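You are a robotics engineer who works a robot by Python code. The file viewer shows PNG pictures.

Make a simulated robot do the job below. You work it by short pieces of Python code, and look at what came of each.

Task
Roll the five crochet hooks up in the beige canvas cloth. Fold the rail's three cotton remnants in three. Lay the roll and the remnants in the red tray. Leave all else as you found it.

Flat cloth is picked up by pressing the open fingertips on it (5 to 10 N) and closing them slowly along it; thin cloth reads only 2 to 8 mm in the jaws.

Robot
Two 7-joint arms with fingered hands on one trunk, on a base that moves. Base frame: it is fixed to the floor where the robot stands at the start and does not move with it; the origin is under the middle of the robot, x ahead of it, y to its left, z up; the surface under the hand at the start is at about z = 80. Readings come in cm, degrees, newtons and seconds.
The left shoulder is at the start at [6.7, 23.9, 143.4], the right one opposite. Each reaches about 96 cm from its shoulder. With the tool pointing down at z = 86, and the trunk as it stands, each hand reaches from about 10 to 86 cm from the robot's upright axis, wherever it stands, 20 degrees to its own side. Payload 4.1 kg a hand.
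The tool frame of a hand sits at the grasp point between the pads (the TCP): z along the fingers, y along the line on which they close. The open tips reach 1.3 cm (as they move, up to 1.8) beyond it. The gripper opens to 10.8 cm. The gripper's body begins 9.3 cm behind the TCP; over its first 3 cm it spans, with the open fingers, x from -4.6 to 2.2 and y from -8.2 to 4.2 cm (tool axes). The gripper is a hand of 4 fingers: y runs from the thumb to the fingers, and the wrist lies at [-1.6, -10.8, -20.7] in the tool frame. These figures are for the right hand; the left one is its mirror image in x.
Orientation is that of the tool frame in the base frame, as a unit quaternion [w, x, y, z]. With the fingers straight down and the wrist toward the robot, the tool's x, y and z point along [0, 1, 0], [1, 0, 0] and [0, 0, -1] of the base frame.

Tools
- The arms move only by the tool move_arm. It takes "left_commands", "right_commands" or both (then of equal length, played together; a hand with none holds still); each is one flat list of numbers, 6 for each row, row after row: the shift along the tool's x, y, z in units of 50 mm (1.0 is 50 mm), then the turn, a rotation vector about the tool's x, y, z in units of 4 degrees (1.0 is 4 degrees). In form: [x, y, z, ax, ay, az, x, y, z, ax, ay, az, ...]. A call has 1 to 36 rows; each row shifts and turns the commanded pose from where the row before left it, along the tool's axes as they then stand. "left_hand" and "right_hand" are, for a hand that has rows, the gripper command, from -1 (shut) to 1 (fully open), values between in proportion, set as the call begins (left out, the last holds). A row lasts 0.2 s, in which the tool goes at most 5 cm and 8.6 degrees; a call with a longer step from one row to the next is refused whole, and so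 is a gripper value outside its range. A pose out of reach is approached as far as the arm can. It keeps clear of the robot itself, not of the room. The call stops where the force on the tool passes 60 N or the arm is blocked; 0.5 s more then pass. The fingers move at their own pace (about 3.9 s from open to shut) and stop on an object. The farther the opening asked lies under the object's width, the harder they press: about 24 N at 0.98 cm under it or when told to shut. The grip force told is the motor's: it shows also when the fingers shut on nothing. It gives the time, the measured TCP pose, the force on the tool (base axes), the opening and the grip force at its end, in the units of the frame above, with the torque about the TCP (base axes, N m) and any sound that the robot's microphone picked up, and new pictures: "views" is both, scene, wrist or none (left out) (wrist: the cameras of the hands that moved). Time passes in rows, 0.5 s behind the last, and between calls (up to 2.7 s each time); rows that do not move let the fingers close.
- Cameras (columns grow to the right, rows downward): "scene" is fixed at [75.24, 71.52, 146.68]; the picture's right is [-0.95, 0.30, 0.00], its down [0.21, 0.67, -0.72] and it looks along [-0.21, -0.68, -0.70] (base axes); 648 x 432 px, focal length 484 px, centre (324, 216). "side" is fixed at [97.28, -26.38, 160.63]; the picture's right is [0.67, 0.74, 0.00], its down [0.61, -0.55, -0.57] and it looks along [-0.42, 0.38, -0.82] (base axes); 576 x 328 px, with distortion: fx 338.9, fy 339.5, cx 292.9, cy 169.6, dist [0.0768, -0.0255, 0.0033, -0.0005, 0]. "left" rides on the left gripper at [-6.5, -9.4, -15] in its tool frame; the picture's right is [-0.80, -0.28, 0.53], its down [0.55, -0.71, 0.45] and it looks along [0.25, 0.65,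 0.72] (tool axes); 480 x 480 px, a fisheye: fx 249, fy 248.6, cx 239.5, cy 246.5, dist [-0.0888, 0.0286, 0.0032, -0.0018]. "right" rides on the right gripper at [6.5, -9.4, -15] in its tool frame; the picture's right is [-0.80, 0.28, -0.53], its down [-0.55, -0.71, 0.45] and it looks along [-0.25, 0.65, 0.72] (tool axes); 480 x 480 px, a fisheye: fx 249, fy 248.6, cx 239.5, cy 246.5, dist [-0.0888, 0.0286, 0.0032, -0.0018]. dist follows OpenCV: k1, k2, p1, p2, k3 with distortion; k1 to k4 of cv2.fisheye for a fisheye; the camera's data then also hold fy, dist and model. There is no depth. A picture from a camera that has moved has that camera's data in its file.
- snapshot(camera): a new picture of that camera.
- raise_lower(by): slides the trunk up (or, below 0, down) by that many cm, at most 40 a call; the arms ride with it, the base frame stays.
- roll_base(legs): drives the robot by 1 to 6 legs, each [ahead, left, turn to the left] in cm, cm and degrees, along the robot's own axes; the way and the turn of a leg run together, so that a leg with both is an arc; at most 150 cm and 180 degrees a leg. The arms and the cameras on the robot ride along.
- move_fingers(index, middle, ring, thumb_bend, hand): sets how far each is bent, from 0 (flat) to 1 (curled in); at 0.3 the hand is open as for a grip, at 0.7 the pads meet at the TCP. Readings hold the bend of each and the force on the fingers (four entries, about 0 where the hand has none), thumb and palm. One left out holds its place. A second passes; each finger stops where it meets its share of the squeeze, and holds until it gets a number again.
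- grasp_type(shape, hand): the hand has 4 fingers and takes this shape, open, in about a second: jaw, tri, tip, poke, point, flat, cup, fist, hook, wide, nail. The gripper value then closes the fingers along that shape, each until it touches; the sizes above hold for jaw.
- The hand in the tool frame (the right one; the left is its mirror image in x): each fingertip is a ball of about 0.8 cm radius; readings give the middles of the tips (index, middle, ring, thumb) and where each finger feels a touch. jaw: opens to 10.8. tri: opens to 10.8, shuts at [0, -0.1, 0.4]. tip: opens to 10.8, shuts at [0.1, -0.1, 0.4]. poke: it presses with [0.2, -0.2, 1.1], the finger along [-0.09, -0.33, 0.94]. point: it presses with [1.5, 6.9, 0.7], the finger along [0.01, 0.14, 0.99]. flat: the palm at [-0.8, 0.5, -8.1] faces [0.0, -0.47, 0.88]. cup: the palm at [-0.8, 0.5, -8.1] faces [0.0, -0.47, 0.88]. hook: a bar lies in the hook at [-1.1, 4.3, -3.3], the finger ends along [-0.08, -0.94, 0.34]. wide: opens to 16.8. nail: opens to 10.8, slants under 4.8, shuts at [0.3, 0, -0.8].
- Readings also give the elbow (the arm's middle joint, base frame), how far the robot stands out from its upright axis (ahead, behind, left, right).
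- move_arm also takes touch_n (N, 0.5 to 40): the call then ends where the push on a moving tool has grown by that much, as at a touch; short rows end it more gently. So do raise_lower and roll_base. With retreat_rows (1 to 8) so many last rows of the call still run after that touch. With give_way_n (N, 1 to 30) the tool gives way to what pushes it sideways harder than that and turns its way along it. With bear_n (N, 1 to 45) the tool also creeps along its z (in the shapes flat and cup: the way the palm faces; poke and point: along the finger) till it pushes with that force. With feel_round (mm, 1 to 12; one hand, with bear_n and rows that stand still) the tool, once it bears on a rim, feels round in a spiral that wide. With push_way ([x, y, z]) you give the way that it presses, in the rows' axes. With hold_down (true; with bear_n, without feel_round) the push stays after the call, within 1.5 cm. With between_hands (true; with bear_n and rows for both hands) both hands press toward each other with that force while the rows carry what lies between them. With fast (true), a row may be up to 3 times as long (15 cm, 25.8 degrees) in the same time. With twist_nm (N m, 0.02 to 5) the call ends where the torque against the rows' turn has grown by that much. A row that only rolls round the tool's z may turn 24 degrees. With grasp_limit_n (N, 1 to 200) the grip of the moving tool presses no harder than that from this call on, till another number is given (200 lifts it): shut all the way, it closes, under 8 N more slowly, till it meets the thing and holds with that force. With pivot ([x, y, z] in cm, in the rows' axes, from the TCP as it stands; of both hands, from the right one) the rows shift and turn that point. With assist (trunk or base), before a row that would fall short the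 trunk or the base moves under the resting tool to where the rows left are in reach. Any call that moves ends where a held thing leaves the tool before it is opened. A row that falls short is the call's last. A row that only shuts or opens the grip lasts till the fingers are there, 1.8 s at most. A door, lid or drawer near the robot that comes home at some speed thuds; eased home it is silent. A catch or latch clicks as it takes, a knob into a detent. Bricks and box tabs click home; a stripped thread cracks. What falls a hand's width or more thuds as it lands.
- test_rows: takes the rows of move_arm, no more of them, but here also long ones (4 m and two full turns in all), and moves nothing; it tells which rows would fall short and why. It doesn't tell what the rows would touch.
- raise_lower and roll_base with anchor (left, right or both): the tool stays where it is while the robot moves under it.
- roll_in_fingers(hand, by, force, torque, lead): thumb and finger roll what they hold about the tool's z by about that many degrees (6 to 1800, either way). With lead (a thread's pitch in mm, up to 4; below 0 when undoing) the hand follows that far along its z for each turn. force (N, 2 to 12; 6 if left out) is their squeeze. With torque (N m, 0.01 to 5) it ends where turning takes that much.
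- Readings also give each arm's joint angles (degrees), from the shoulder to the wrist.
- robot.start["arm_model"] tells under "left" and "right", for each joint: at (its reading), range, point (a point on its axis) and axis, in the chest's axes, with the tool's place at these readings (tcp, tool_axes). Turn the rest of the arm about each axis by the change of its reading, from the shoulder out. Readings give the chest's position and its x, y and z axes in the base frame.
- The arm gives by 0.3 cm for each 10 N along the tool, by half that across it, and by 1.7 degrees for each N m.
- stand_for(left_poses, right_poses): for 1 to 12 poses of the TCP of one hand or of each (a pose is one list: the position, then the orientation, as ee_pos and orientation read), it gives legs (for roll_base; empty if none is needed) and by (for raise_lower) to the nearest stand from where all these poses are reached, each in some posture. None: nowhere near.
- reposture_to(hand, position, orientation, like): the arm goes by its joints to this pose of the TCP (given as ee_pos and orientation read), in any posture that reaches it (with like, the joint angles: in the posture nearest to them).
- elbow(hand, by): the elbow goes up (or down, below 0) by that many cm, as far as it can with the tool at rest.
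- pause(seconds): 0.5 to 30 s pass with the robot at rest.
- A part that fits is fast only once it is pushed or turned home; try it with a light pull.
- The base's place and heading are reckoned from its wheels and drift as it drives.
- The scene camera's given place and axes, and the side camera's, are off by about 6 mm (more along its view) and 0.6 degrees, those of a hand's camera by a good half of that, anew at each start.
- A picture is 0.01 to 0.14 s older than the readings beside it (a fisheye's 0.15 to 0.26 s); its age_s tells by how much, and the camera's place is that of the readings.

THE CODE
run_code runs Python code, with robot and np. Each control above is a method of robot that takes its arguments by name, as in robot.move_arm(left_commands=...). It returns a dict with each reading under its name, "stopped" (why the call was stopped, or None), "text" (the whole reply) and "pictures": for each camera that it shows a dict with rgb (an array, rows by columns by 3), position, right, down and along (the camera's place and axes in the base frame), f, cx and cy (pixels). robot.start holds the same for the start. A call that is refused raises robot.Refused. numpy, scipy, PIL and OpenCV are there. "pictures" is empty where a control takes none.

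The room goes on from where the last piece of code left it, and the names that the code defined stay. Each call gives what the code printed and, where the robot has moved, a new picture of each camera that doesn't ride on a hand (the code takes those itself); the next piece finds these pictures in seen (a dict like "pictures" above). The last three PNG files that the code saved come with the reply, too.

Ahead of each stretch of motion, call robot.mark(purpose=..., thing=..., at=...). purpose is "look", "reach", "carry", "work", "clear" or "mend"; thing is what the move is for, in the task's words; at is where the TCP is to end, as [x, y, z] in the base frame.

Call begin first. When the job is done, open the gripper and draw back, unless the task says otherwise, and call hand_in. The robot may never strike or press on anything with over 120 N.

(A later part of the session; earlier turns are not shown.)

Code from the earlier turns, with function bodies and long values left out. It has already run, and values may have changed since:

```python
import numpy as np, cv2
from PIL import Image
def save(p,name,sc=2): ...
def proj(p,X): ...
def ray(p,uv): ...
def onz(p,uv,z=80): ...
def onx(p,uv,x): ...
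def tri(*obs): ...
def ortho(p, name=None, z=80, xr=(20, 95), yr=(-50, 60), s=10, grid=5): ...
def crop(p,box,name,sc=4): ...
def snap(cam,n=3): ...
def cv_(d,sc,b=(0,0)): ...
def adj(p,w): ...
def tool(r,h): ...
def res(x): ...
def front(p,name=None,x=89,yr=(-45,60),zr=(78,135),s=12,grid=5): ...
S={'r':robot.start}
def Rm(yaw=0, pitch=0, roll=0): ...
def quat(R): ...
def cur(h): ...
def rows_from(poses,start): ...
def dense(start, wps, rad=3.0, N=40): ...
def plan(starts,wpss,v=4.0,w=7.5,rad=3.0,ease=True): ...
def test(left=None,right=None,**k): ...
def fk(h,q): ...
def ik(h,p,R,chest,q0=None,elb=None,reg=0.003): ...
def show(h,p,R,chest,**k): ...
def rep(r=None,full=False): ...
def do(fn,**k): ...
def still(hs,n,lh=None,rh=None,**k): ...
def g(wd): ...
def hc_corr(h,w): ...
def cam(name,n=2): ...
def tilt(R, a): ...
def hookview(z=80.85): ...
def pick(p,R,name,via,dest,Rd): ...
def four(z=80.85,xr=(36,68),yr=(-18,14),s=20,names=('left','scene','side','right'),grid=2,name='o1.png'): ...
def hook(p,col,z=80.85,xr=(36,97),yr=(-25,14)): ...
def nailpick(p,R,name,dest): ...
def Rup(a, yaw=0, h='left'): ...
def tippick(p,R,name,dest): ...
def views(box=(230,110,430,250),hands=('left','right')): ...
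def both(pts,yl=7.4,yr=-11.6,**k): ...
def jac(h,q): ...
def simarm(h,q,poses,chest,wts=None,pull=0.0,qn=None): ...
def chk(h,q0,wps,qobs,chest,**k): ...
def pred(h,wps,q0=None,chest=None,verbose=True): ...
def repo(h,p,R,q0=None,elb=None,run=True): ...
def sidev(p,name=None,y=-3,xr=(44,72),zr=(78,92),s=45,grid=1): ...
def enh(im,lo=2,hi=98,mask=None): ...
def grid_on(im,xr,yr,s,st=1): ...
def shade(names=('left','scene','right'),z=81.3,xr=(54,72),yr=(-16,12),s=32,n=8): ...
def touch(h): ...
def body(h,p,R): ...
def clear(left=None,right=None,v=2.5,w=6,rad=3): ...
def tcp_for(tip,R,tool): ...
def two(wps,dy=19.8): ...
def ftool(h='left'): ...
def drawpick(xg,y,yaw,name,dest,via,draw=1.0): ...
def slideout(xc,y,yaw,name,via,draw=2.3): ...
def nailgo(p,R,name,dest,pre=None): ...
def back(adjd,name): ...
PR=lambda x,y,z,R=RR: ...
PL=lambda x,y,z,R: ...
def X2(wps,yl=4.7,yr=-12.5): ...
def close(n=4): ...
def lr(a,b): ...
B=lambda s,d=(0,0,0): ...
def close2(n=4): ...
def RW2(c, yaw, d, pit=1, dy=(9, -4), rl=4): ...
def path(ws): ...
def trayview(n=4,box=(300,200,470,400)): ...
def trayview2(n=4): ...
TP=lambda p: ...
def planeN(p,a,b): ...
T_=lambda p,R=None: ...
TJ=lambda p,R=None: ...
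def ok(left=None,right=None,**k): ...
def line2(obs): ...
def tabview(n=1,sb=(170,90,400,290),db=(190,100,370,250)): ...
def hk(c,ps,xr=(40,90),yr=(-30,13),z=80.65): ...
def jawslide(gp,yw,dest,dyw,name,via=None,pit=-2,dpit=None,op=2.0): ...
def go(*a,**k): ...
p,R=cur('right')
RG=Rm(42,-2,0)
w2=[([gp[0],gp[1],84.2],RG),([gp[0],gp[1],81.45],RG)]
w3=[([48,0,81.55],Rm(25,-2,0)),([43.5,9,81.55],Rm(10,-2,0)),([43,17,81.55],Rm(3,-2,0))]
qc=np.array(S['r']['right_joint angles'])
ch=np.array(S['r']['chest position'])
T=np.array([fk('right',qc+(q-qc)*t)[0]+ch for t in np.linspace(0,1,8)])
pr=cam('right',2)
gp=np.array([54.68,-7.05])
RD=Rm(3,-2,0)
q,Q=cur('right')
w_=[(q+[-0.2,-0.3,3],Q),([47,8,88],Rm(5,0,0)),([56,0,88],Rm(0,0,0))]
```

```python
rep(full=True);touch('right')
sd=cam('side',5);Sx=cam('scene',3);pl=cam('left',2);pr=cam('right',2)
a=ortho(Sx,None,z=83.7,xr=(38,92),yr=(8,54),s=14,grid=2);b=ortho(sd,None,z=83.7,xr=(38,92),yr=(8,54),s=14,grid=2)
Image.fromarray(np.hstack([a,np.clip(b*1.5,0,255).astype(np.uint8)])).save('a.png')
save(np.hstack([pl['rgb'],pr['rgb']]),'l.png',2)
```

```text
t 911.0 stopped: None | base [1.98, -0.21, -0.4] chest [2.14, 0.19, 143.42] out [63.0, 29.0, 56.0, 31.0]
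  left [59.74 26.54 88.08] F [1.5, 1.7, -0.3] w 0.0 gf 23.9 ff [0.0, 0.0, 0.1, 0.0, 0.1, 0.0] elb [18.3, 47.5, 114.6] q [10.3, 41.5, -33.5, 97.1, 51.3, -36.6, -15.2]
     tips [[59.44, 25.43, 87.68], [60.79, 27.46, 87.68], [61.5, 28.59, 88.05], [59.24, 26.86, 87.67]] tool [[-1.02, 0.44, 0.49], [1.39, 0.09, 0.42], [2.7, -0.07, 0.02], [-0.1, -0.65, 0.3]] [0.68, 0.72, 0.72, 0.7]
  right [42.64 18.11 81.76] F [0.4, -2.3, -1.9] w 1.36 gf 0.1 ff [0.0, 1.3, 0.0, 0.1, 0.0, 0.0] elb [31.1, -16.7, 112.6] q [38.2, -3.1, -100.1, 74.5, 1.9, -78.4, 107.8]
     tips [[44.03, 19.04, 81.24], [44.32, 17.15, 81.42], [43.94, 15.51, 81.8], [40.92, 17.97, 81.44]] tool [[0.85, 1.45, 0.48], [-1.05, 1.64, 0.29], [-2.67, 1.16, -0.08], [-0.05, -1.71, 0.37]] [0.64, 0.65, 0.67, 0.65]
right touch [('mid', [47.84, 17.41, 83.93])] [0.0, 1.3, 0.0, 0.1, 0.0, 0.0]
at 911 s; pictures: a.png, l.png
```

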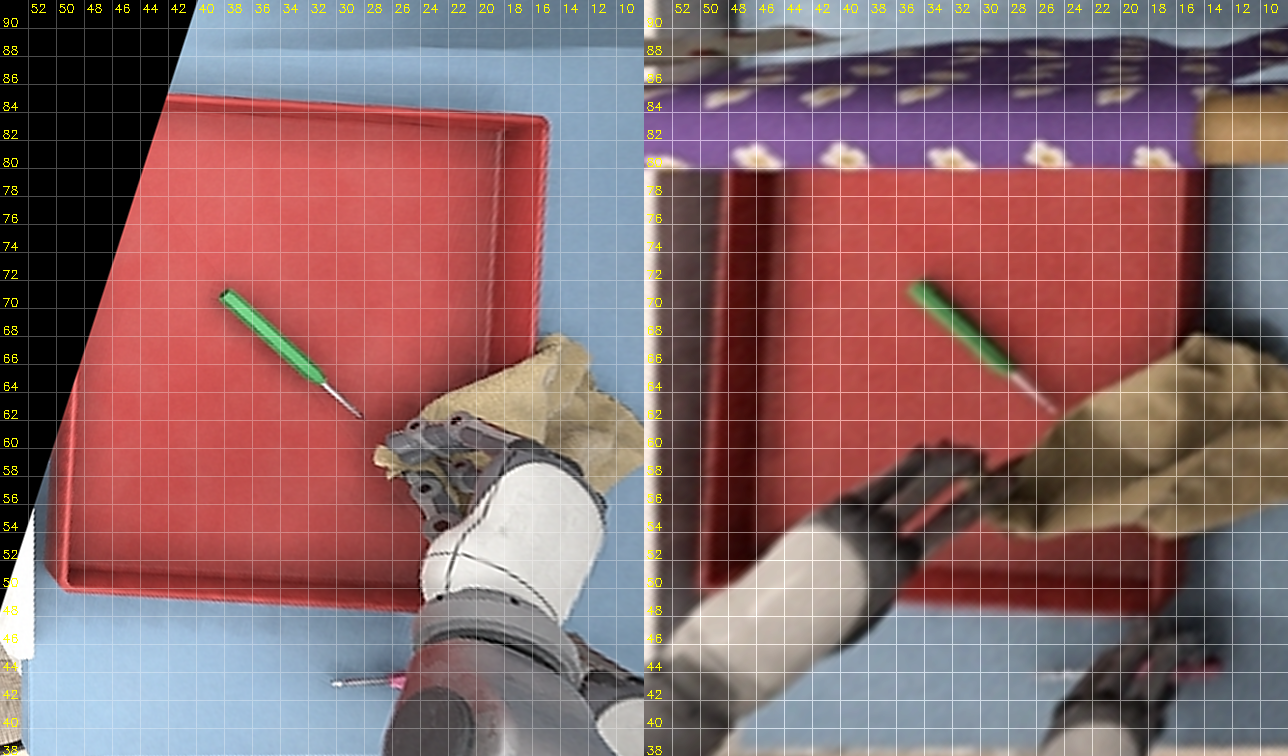

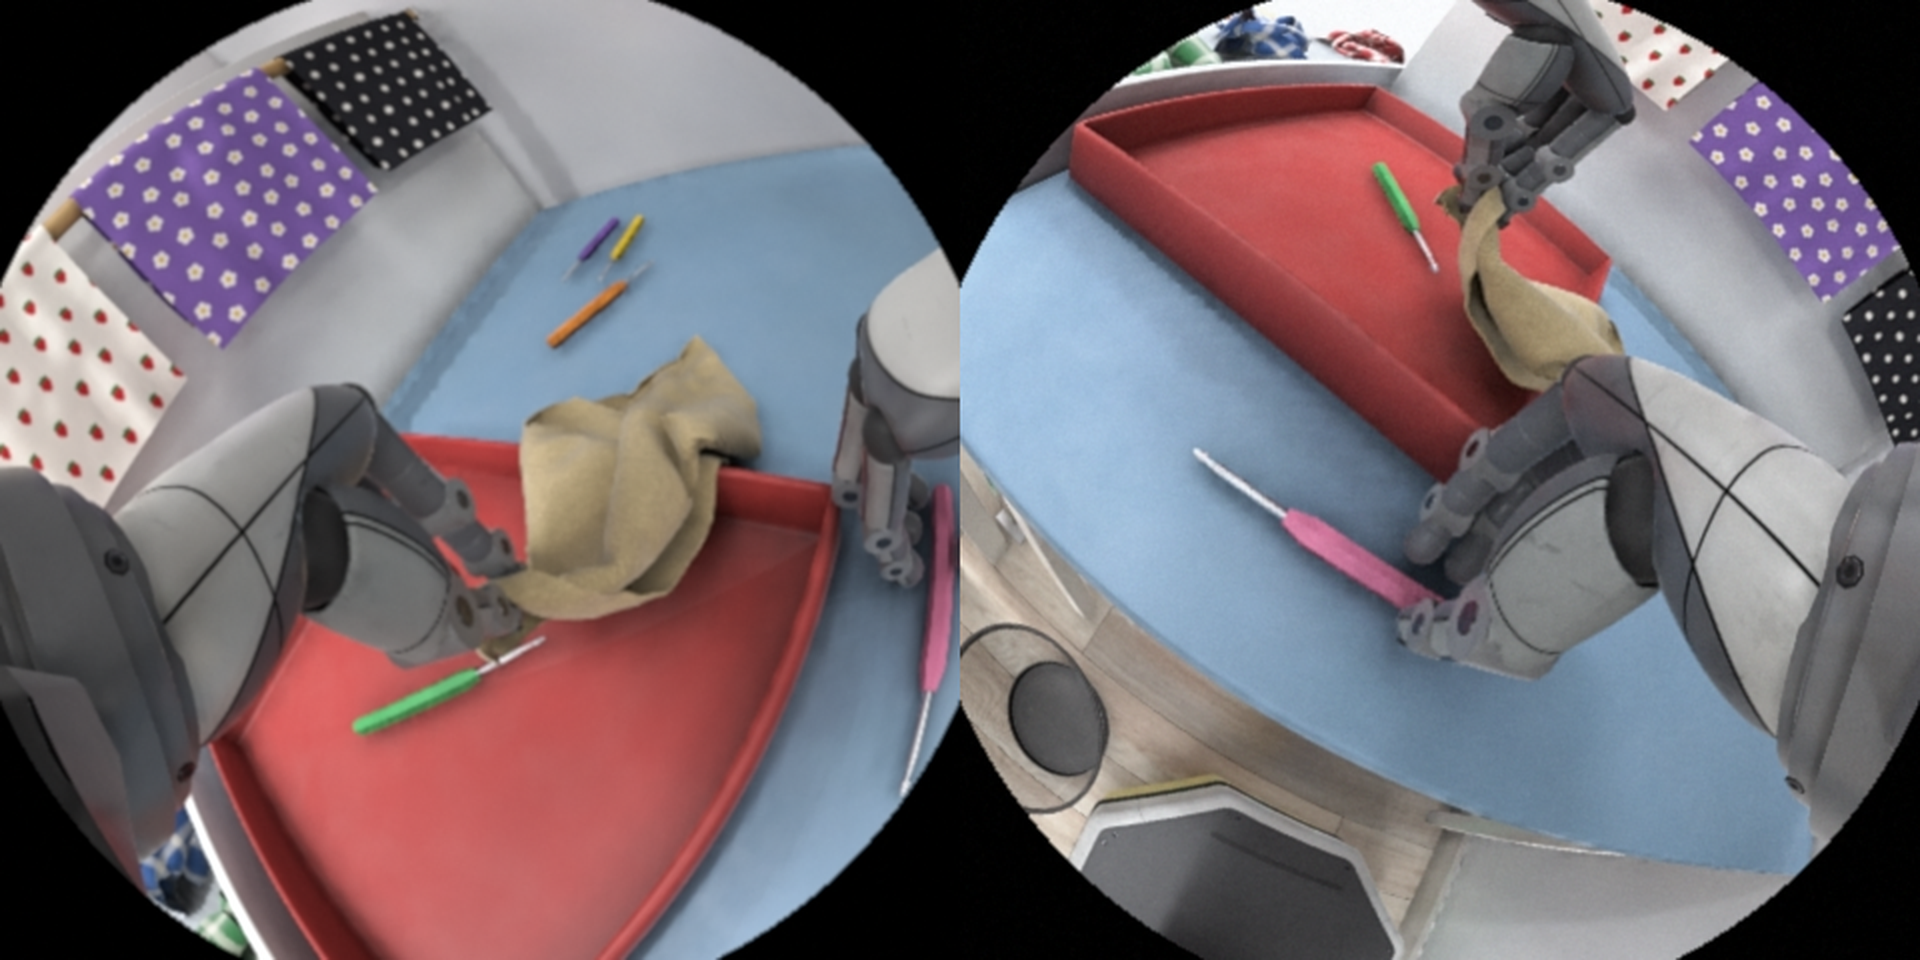

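```python
import linecache
pl,pr,sd,Sx=tabview(2,sb=(170,90,470,400),db=(190,60,450,260))
```

```text
at 911 s; pictures: l.png, c2.png, c1.png
```

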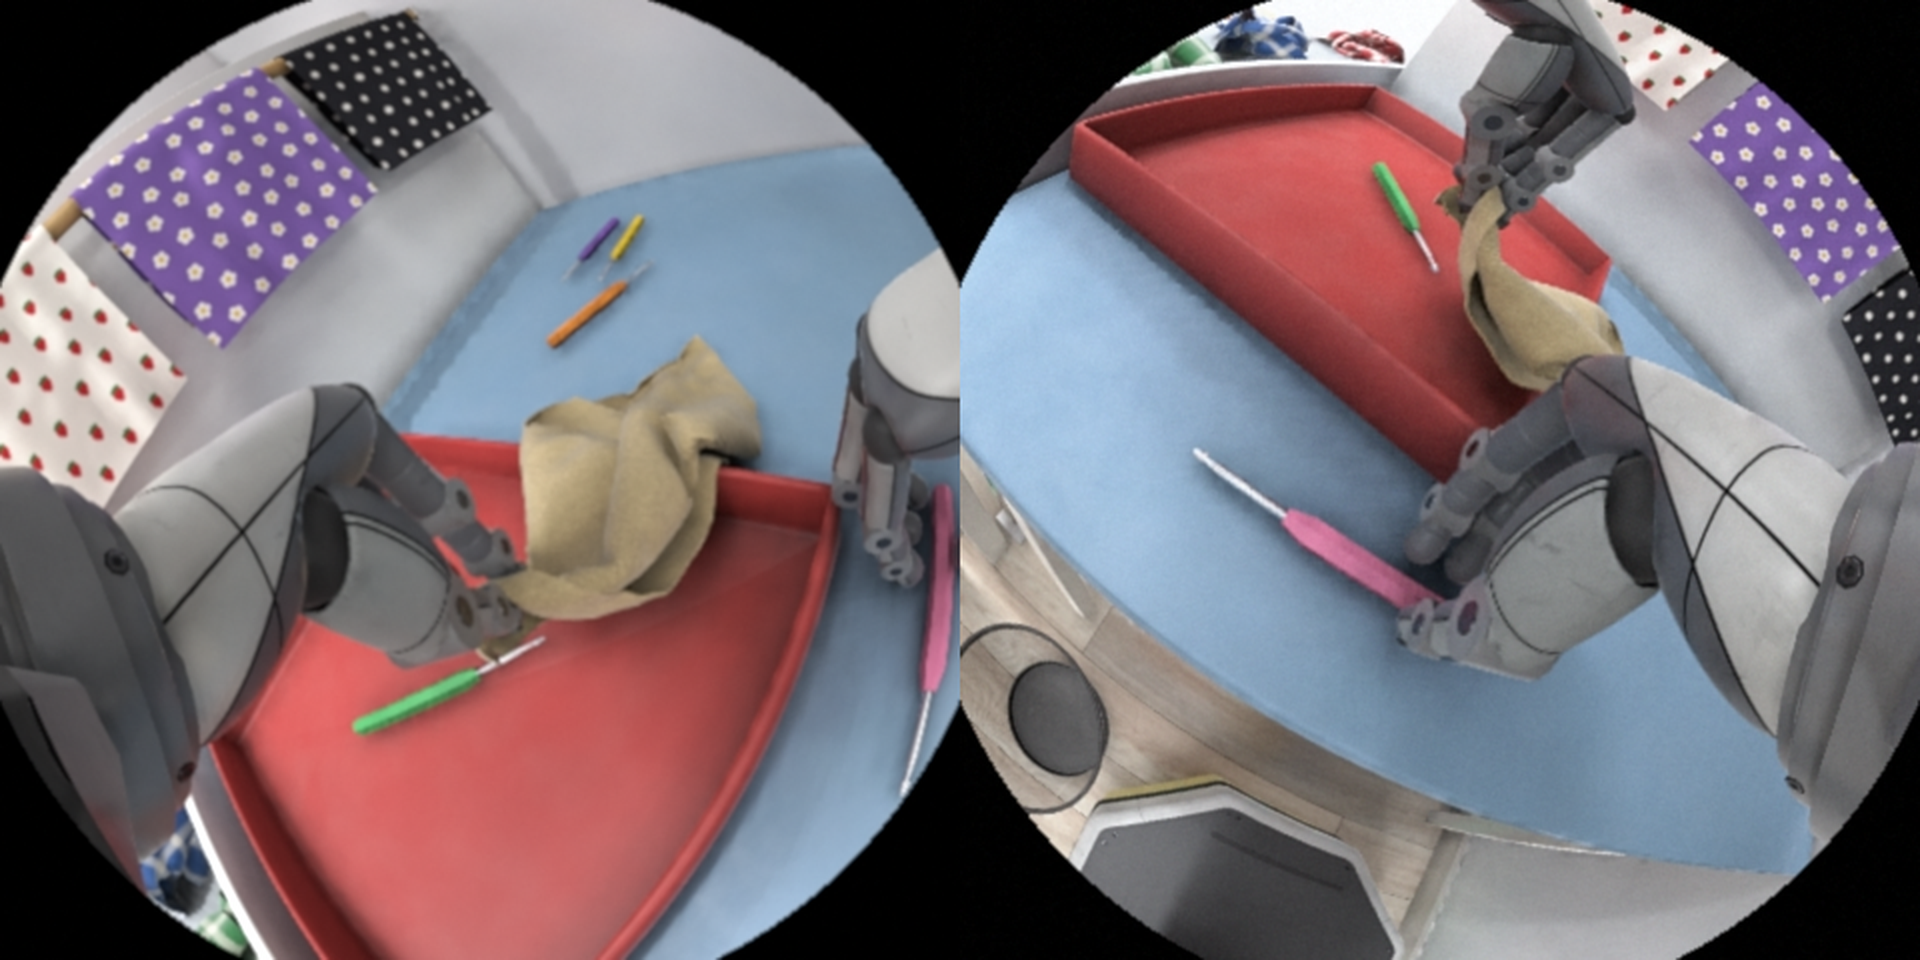

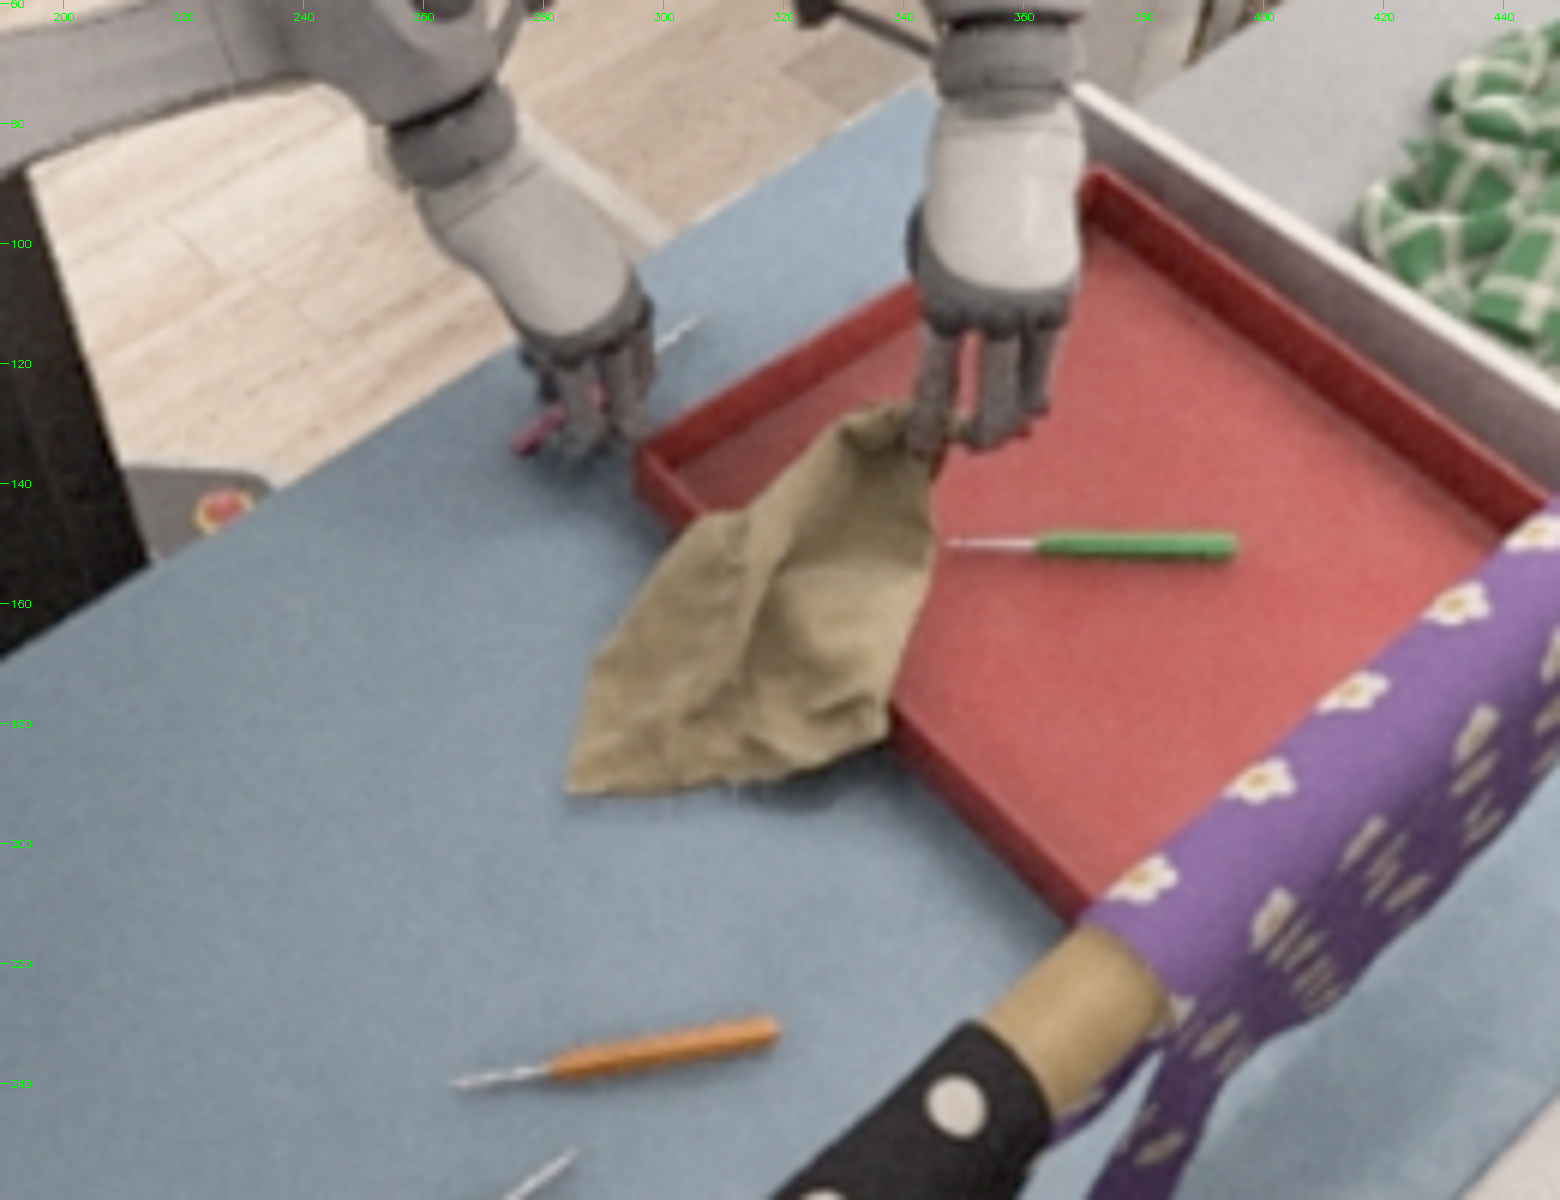

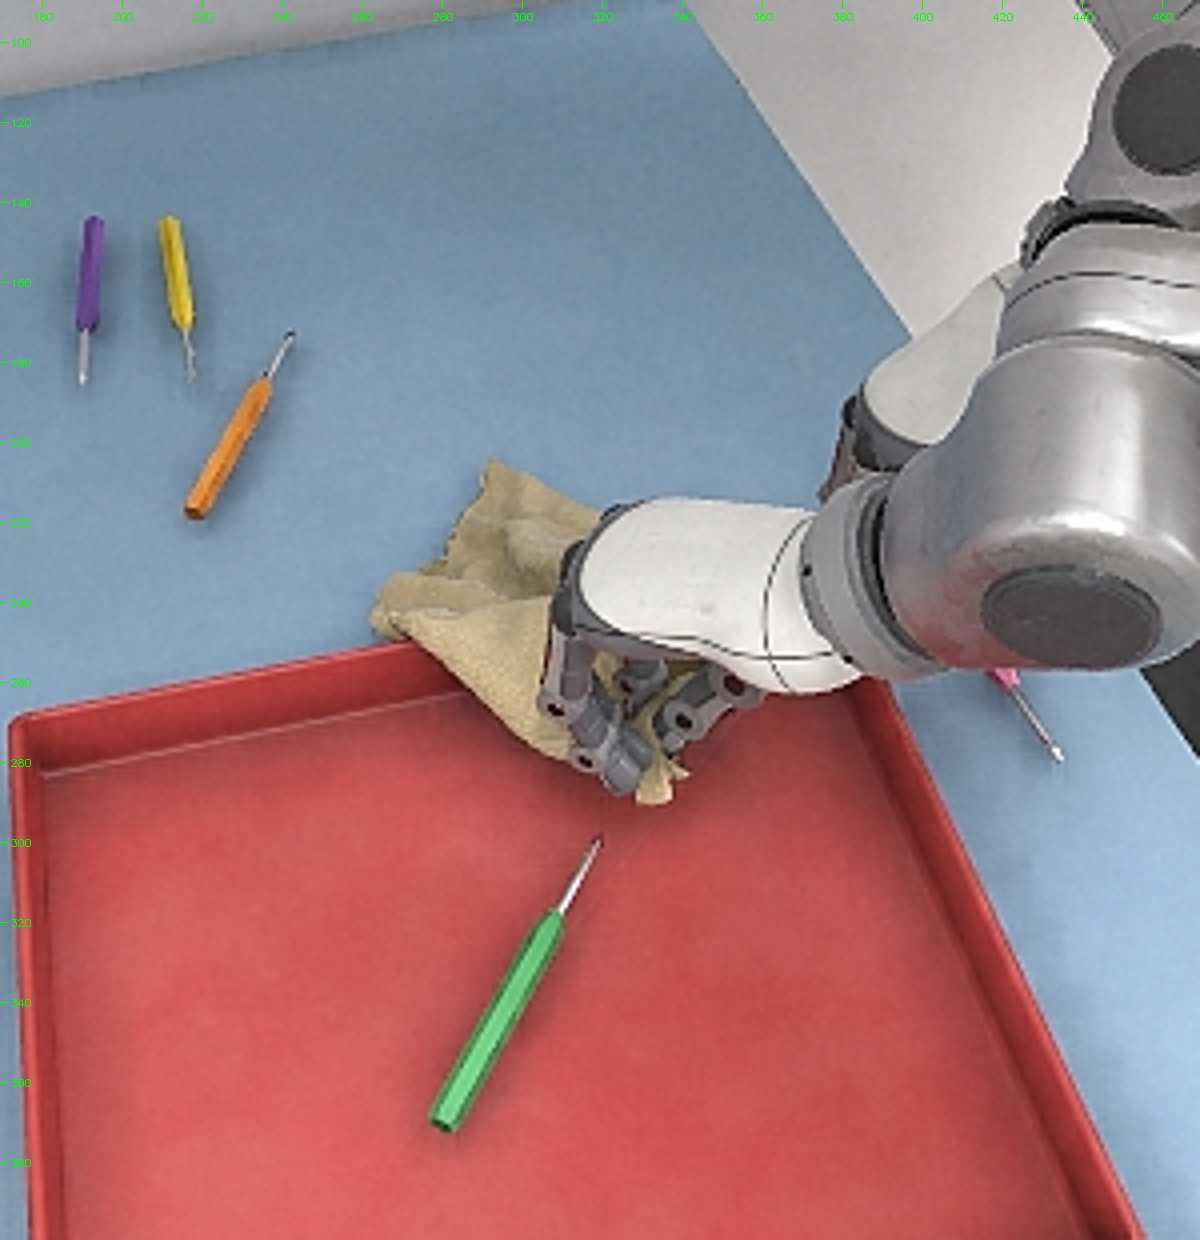

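```python
pl=cam('left',6);pr=cam('right',6);sd=cam('side',8);Sx=cam('scene',6)
crop(pl,(225,155,395,340),'l.png',7)
crop(pr,(225,80,345,210),'c2.png',8)
crop(Sx,(255,195,350,300),'c1.png',11)
rep(full=True)
```

```text
t 911.0 stopped: None | base [1.98, -0.21, -0.4] chest [2.14, 0.19, 143.42] out [63.0, 29.0, 56.0, 31.0]
  left [59.74 26.54 88.08] F [1.5, 1.7, -0.3] w 0.0 gf 23.9 ff [0.0, 0.0, 0.1, 0.0, 0.1, 0.0] elb [18.3, 47.5, 114.6] q [10.3, 41.5, -33.5, 97.1, 51.3, -36.6, -15.2]
     tips [[59.44, 25.43, 87.68], [60.79, 27.46, 87.68], [61.5, 28.59, 88.05], [59.24, 26.86, 87.67]] tool [[-1.02, 0.44, 0.49], [1.39, 0.09, 0.42], [2.7, -0.07, 0.02], [-0.1, -0.65, 0.3]] [0.68, 0.72, 0.72, 0.7]
  right [42.64 18.11 81.76] F [0.4, -2.3, -1.9] w 1.36 gf 0.1 ff [0.0, 1.3, 0.0, 0.1, 0.0, 0.0] elb [31.1, -16.7, 112.6] q [38.2, -3.1, -100.1, 74.5, 1.9, -78.4, 107.8]
     tips [[44.03, 19.04, 81.24], [44.32, 17.15, 81.42], [43.94, 15.51, 81.8], [40.92, 17.97, 81.44]] tool [[0.85, 1.45, 0.48], [-1.05, 1.64, 0.29], [-2.67, 1.16, -0.08], [-0.05, -1.71, 0.37]] [0.64, 0.65, 0.67, 0.65]
at 911 s; pictures: l.png, c2.png, c1.png
```

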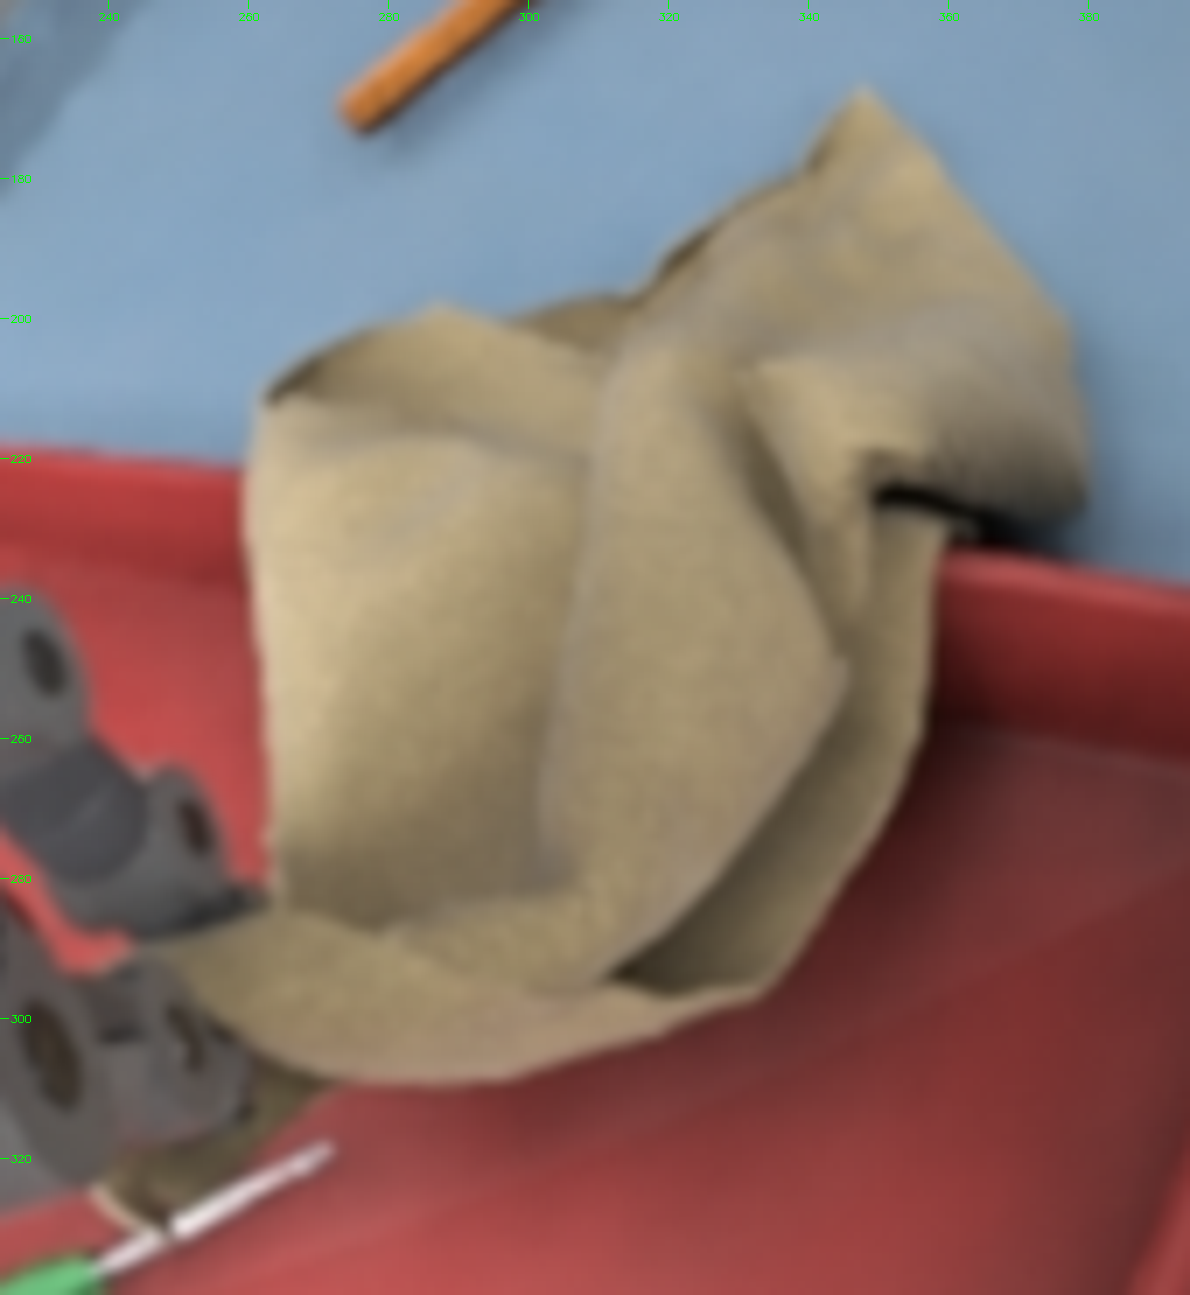

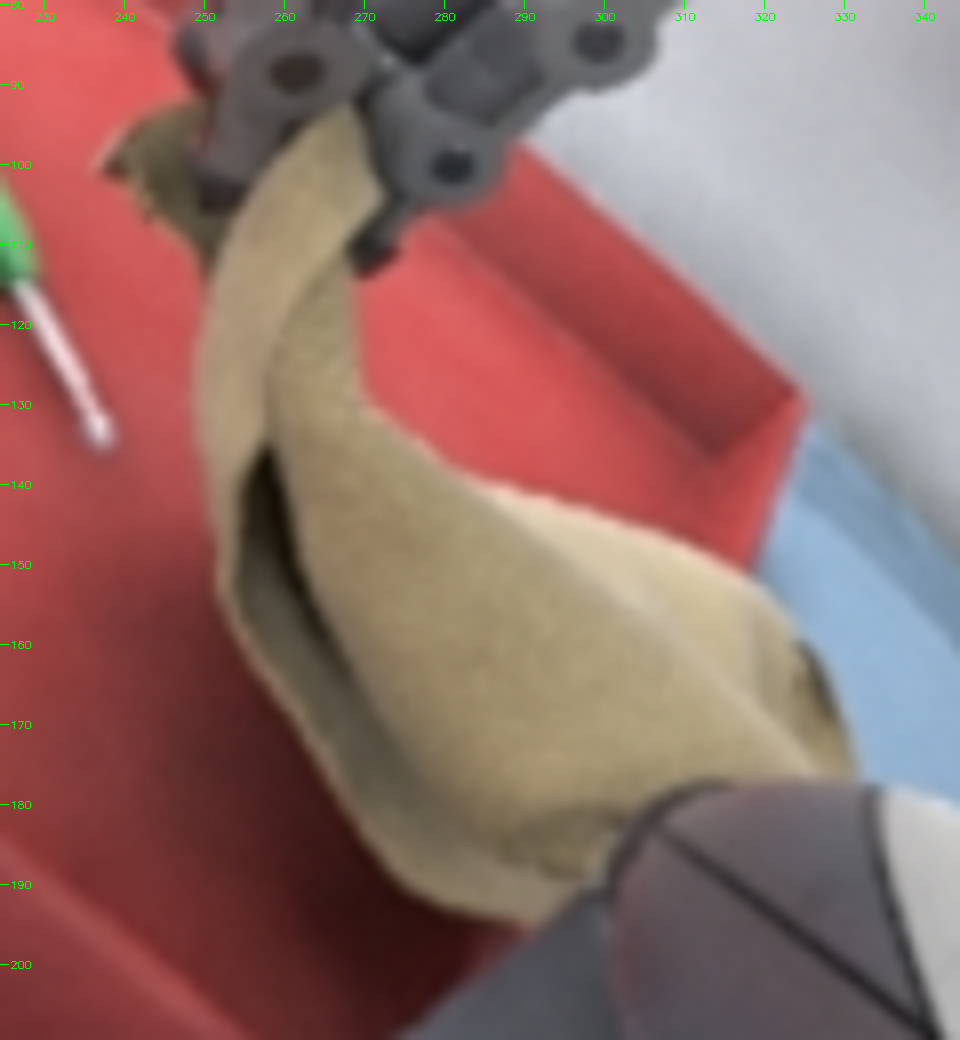

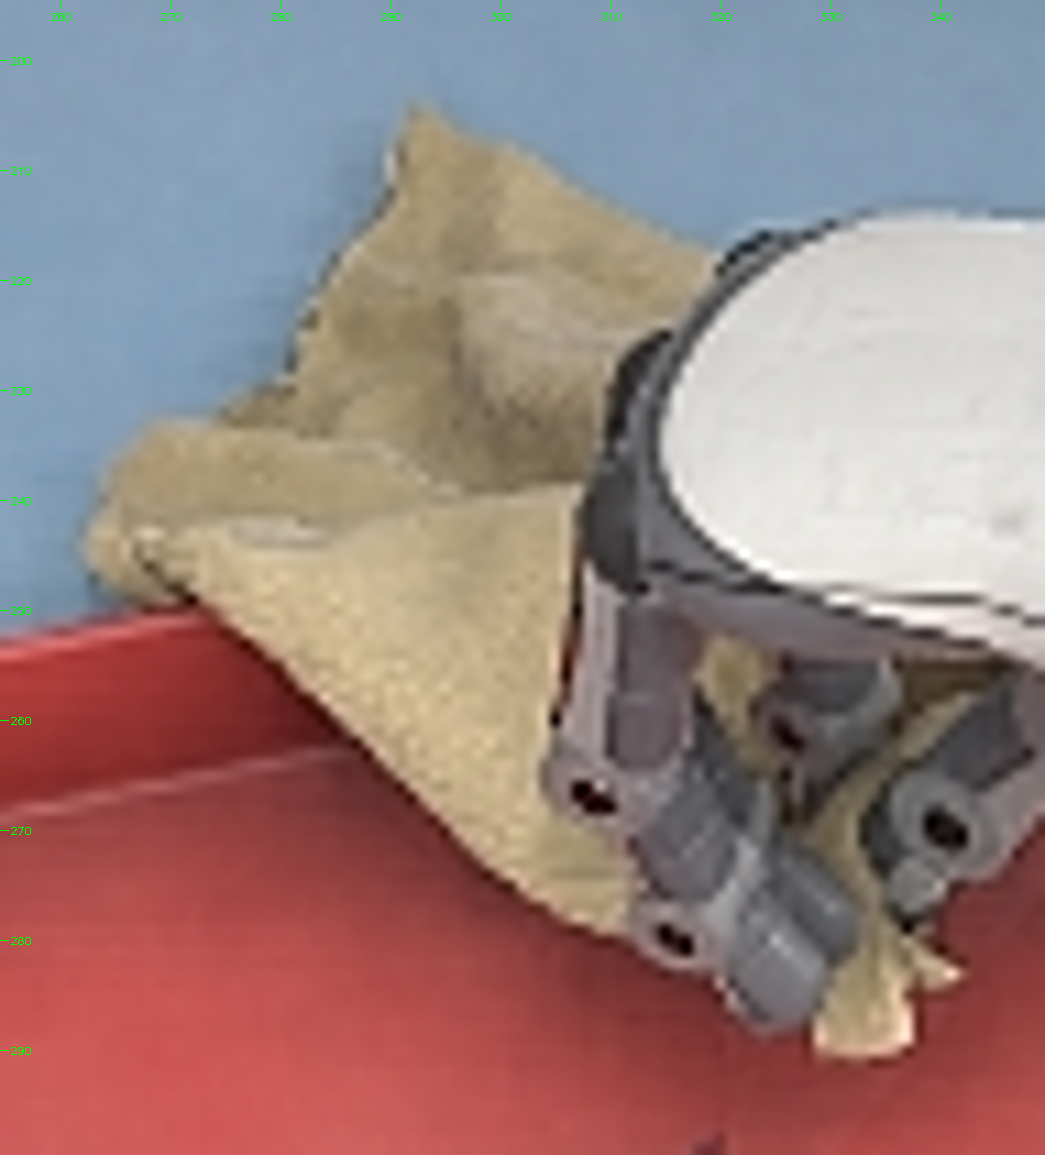

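```python
p,R=cur('right')
robot.mark(purpose='mend',thing='pink crochet hook',at=[40.3,17.3,81.55])
go(right=[([42.55,18.1,81.5],R)],v=0.5,ease=False)
still(['right'],2,rh=-1,grasp_limit_n=6,bear_n=3);touch('right');print(S['r']['right_grip_width'])
R2=Rm(1,-2,0)
go(right=[([42.3,18.0,81.58],R),([40.3,17.3,81.58],R2)],v=1.0,w=4,rad=0.3);touch('right')
q,Q=cur('right')
robot.mark(purpose='clear',thing='pink crochet hook',at=[40.3,16.5,88])
go(right=[(q+[0,0,0.25],Q)],rh=g(1.8),v=0.12,ease=False,hold=1)
go(right=[(q+[0,0,2.5],Q),([40.3,16.0,88],Q)],v=2.0,rad=1,ease=False)
rep()
q=repo('right',[46,-12,92],Rm(28,5,0),q0=[10,0,-15,90,0,-60,10],elb=-22,run=False)
pl,pr,sd,Sx=tabview(1,sb=(170,90,470,400),db=(190,60,450,260))
```

```text
> right_touch: [-, [-0.99, 5.11, -2.69], -, -]
   > right_touch: [[0.95, 0.36, 0.54], [-1.0, 0.36, 0.61], [-2.72, 0.34, 0.49], [-0.04, -0.8, 0.58]]
right touch [('idx', [42.85, 19.09, 80.87]), ('mid', [42.95, 17.14, 80.8]), ('ring', [43.03, 15.42, 80.91]), ('thumb', [41.75, 18.04, 80.86])] [4.2, 2.1, 1.0, 0.0, 8.2, 0.0]
0.33
   > right_touch: [[0.8, 0.41, 0.56], [-0.93, 0.41, 0.58], [-2.69, 0.31, 0.51], [-0.04, -0.7, 0.67]]
right touch [('idx', [40.66, 18.09, 80.88]), ('mid', [40.68, 16.36, 80.87]), ('ring', [40.62, 14.6, 80.95]), ('thumb', [39.56, 17.23, 80.82])] [4.7, 2.4, 1.1, 0.0, 6.1, 0.0]
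t 918.1 stopped: None | base [1.98, -0.21, -0.4] chest [2.17, 0.14, 143.38] out [63.0, 29.0, 56.0, 30.0]
  left [59.74 26.53 88.08] F [1.1, 1.7, 0.3] w 0.0 gf 23.8 ff [0.0, 0.0, 0.0, 0.0, 0.0, 0.1] elb [18.2, 47.5, 114.6] q [10.3, 41.5, -33.4, 97.1, 51.3, -36.6, -15.2]
  right [40.32 15.94 88.07] F [1.5, 1.4, -1.9] w 2.02 gf 0.0 ff [0.0, 0.1, 0.0, 0.0, 0.0, 0.1] elb [31.9, -19.5, 112.6] q [38.1, 1.3, -96.9, 91.1, 1.8, -92.3, 106.5]
right q [-14.  -0. -22. 120.   4. -67. -13.] err 0.00 tcp lo [ 38.1 -12.   88.3] hi [46.6 18.6 95.3] elbow y -22.2 -19.2 wrist y -19.3 14.4
at 918 s; pictures: scene, side, l.png, c2.png, c1.png
```

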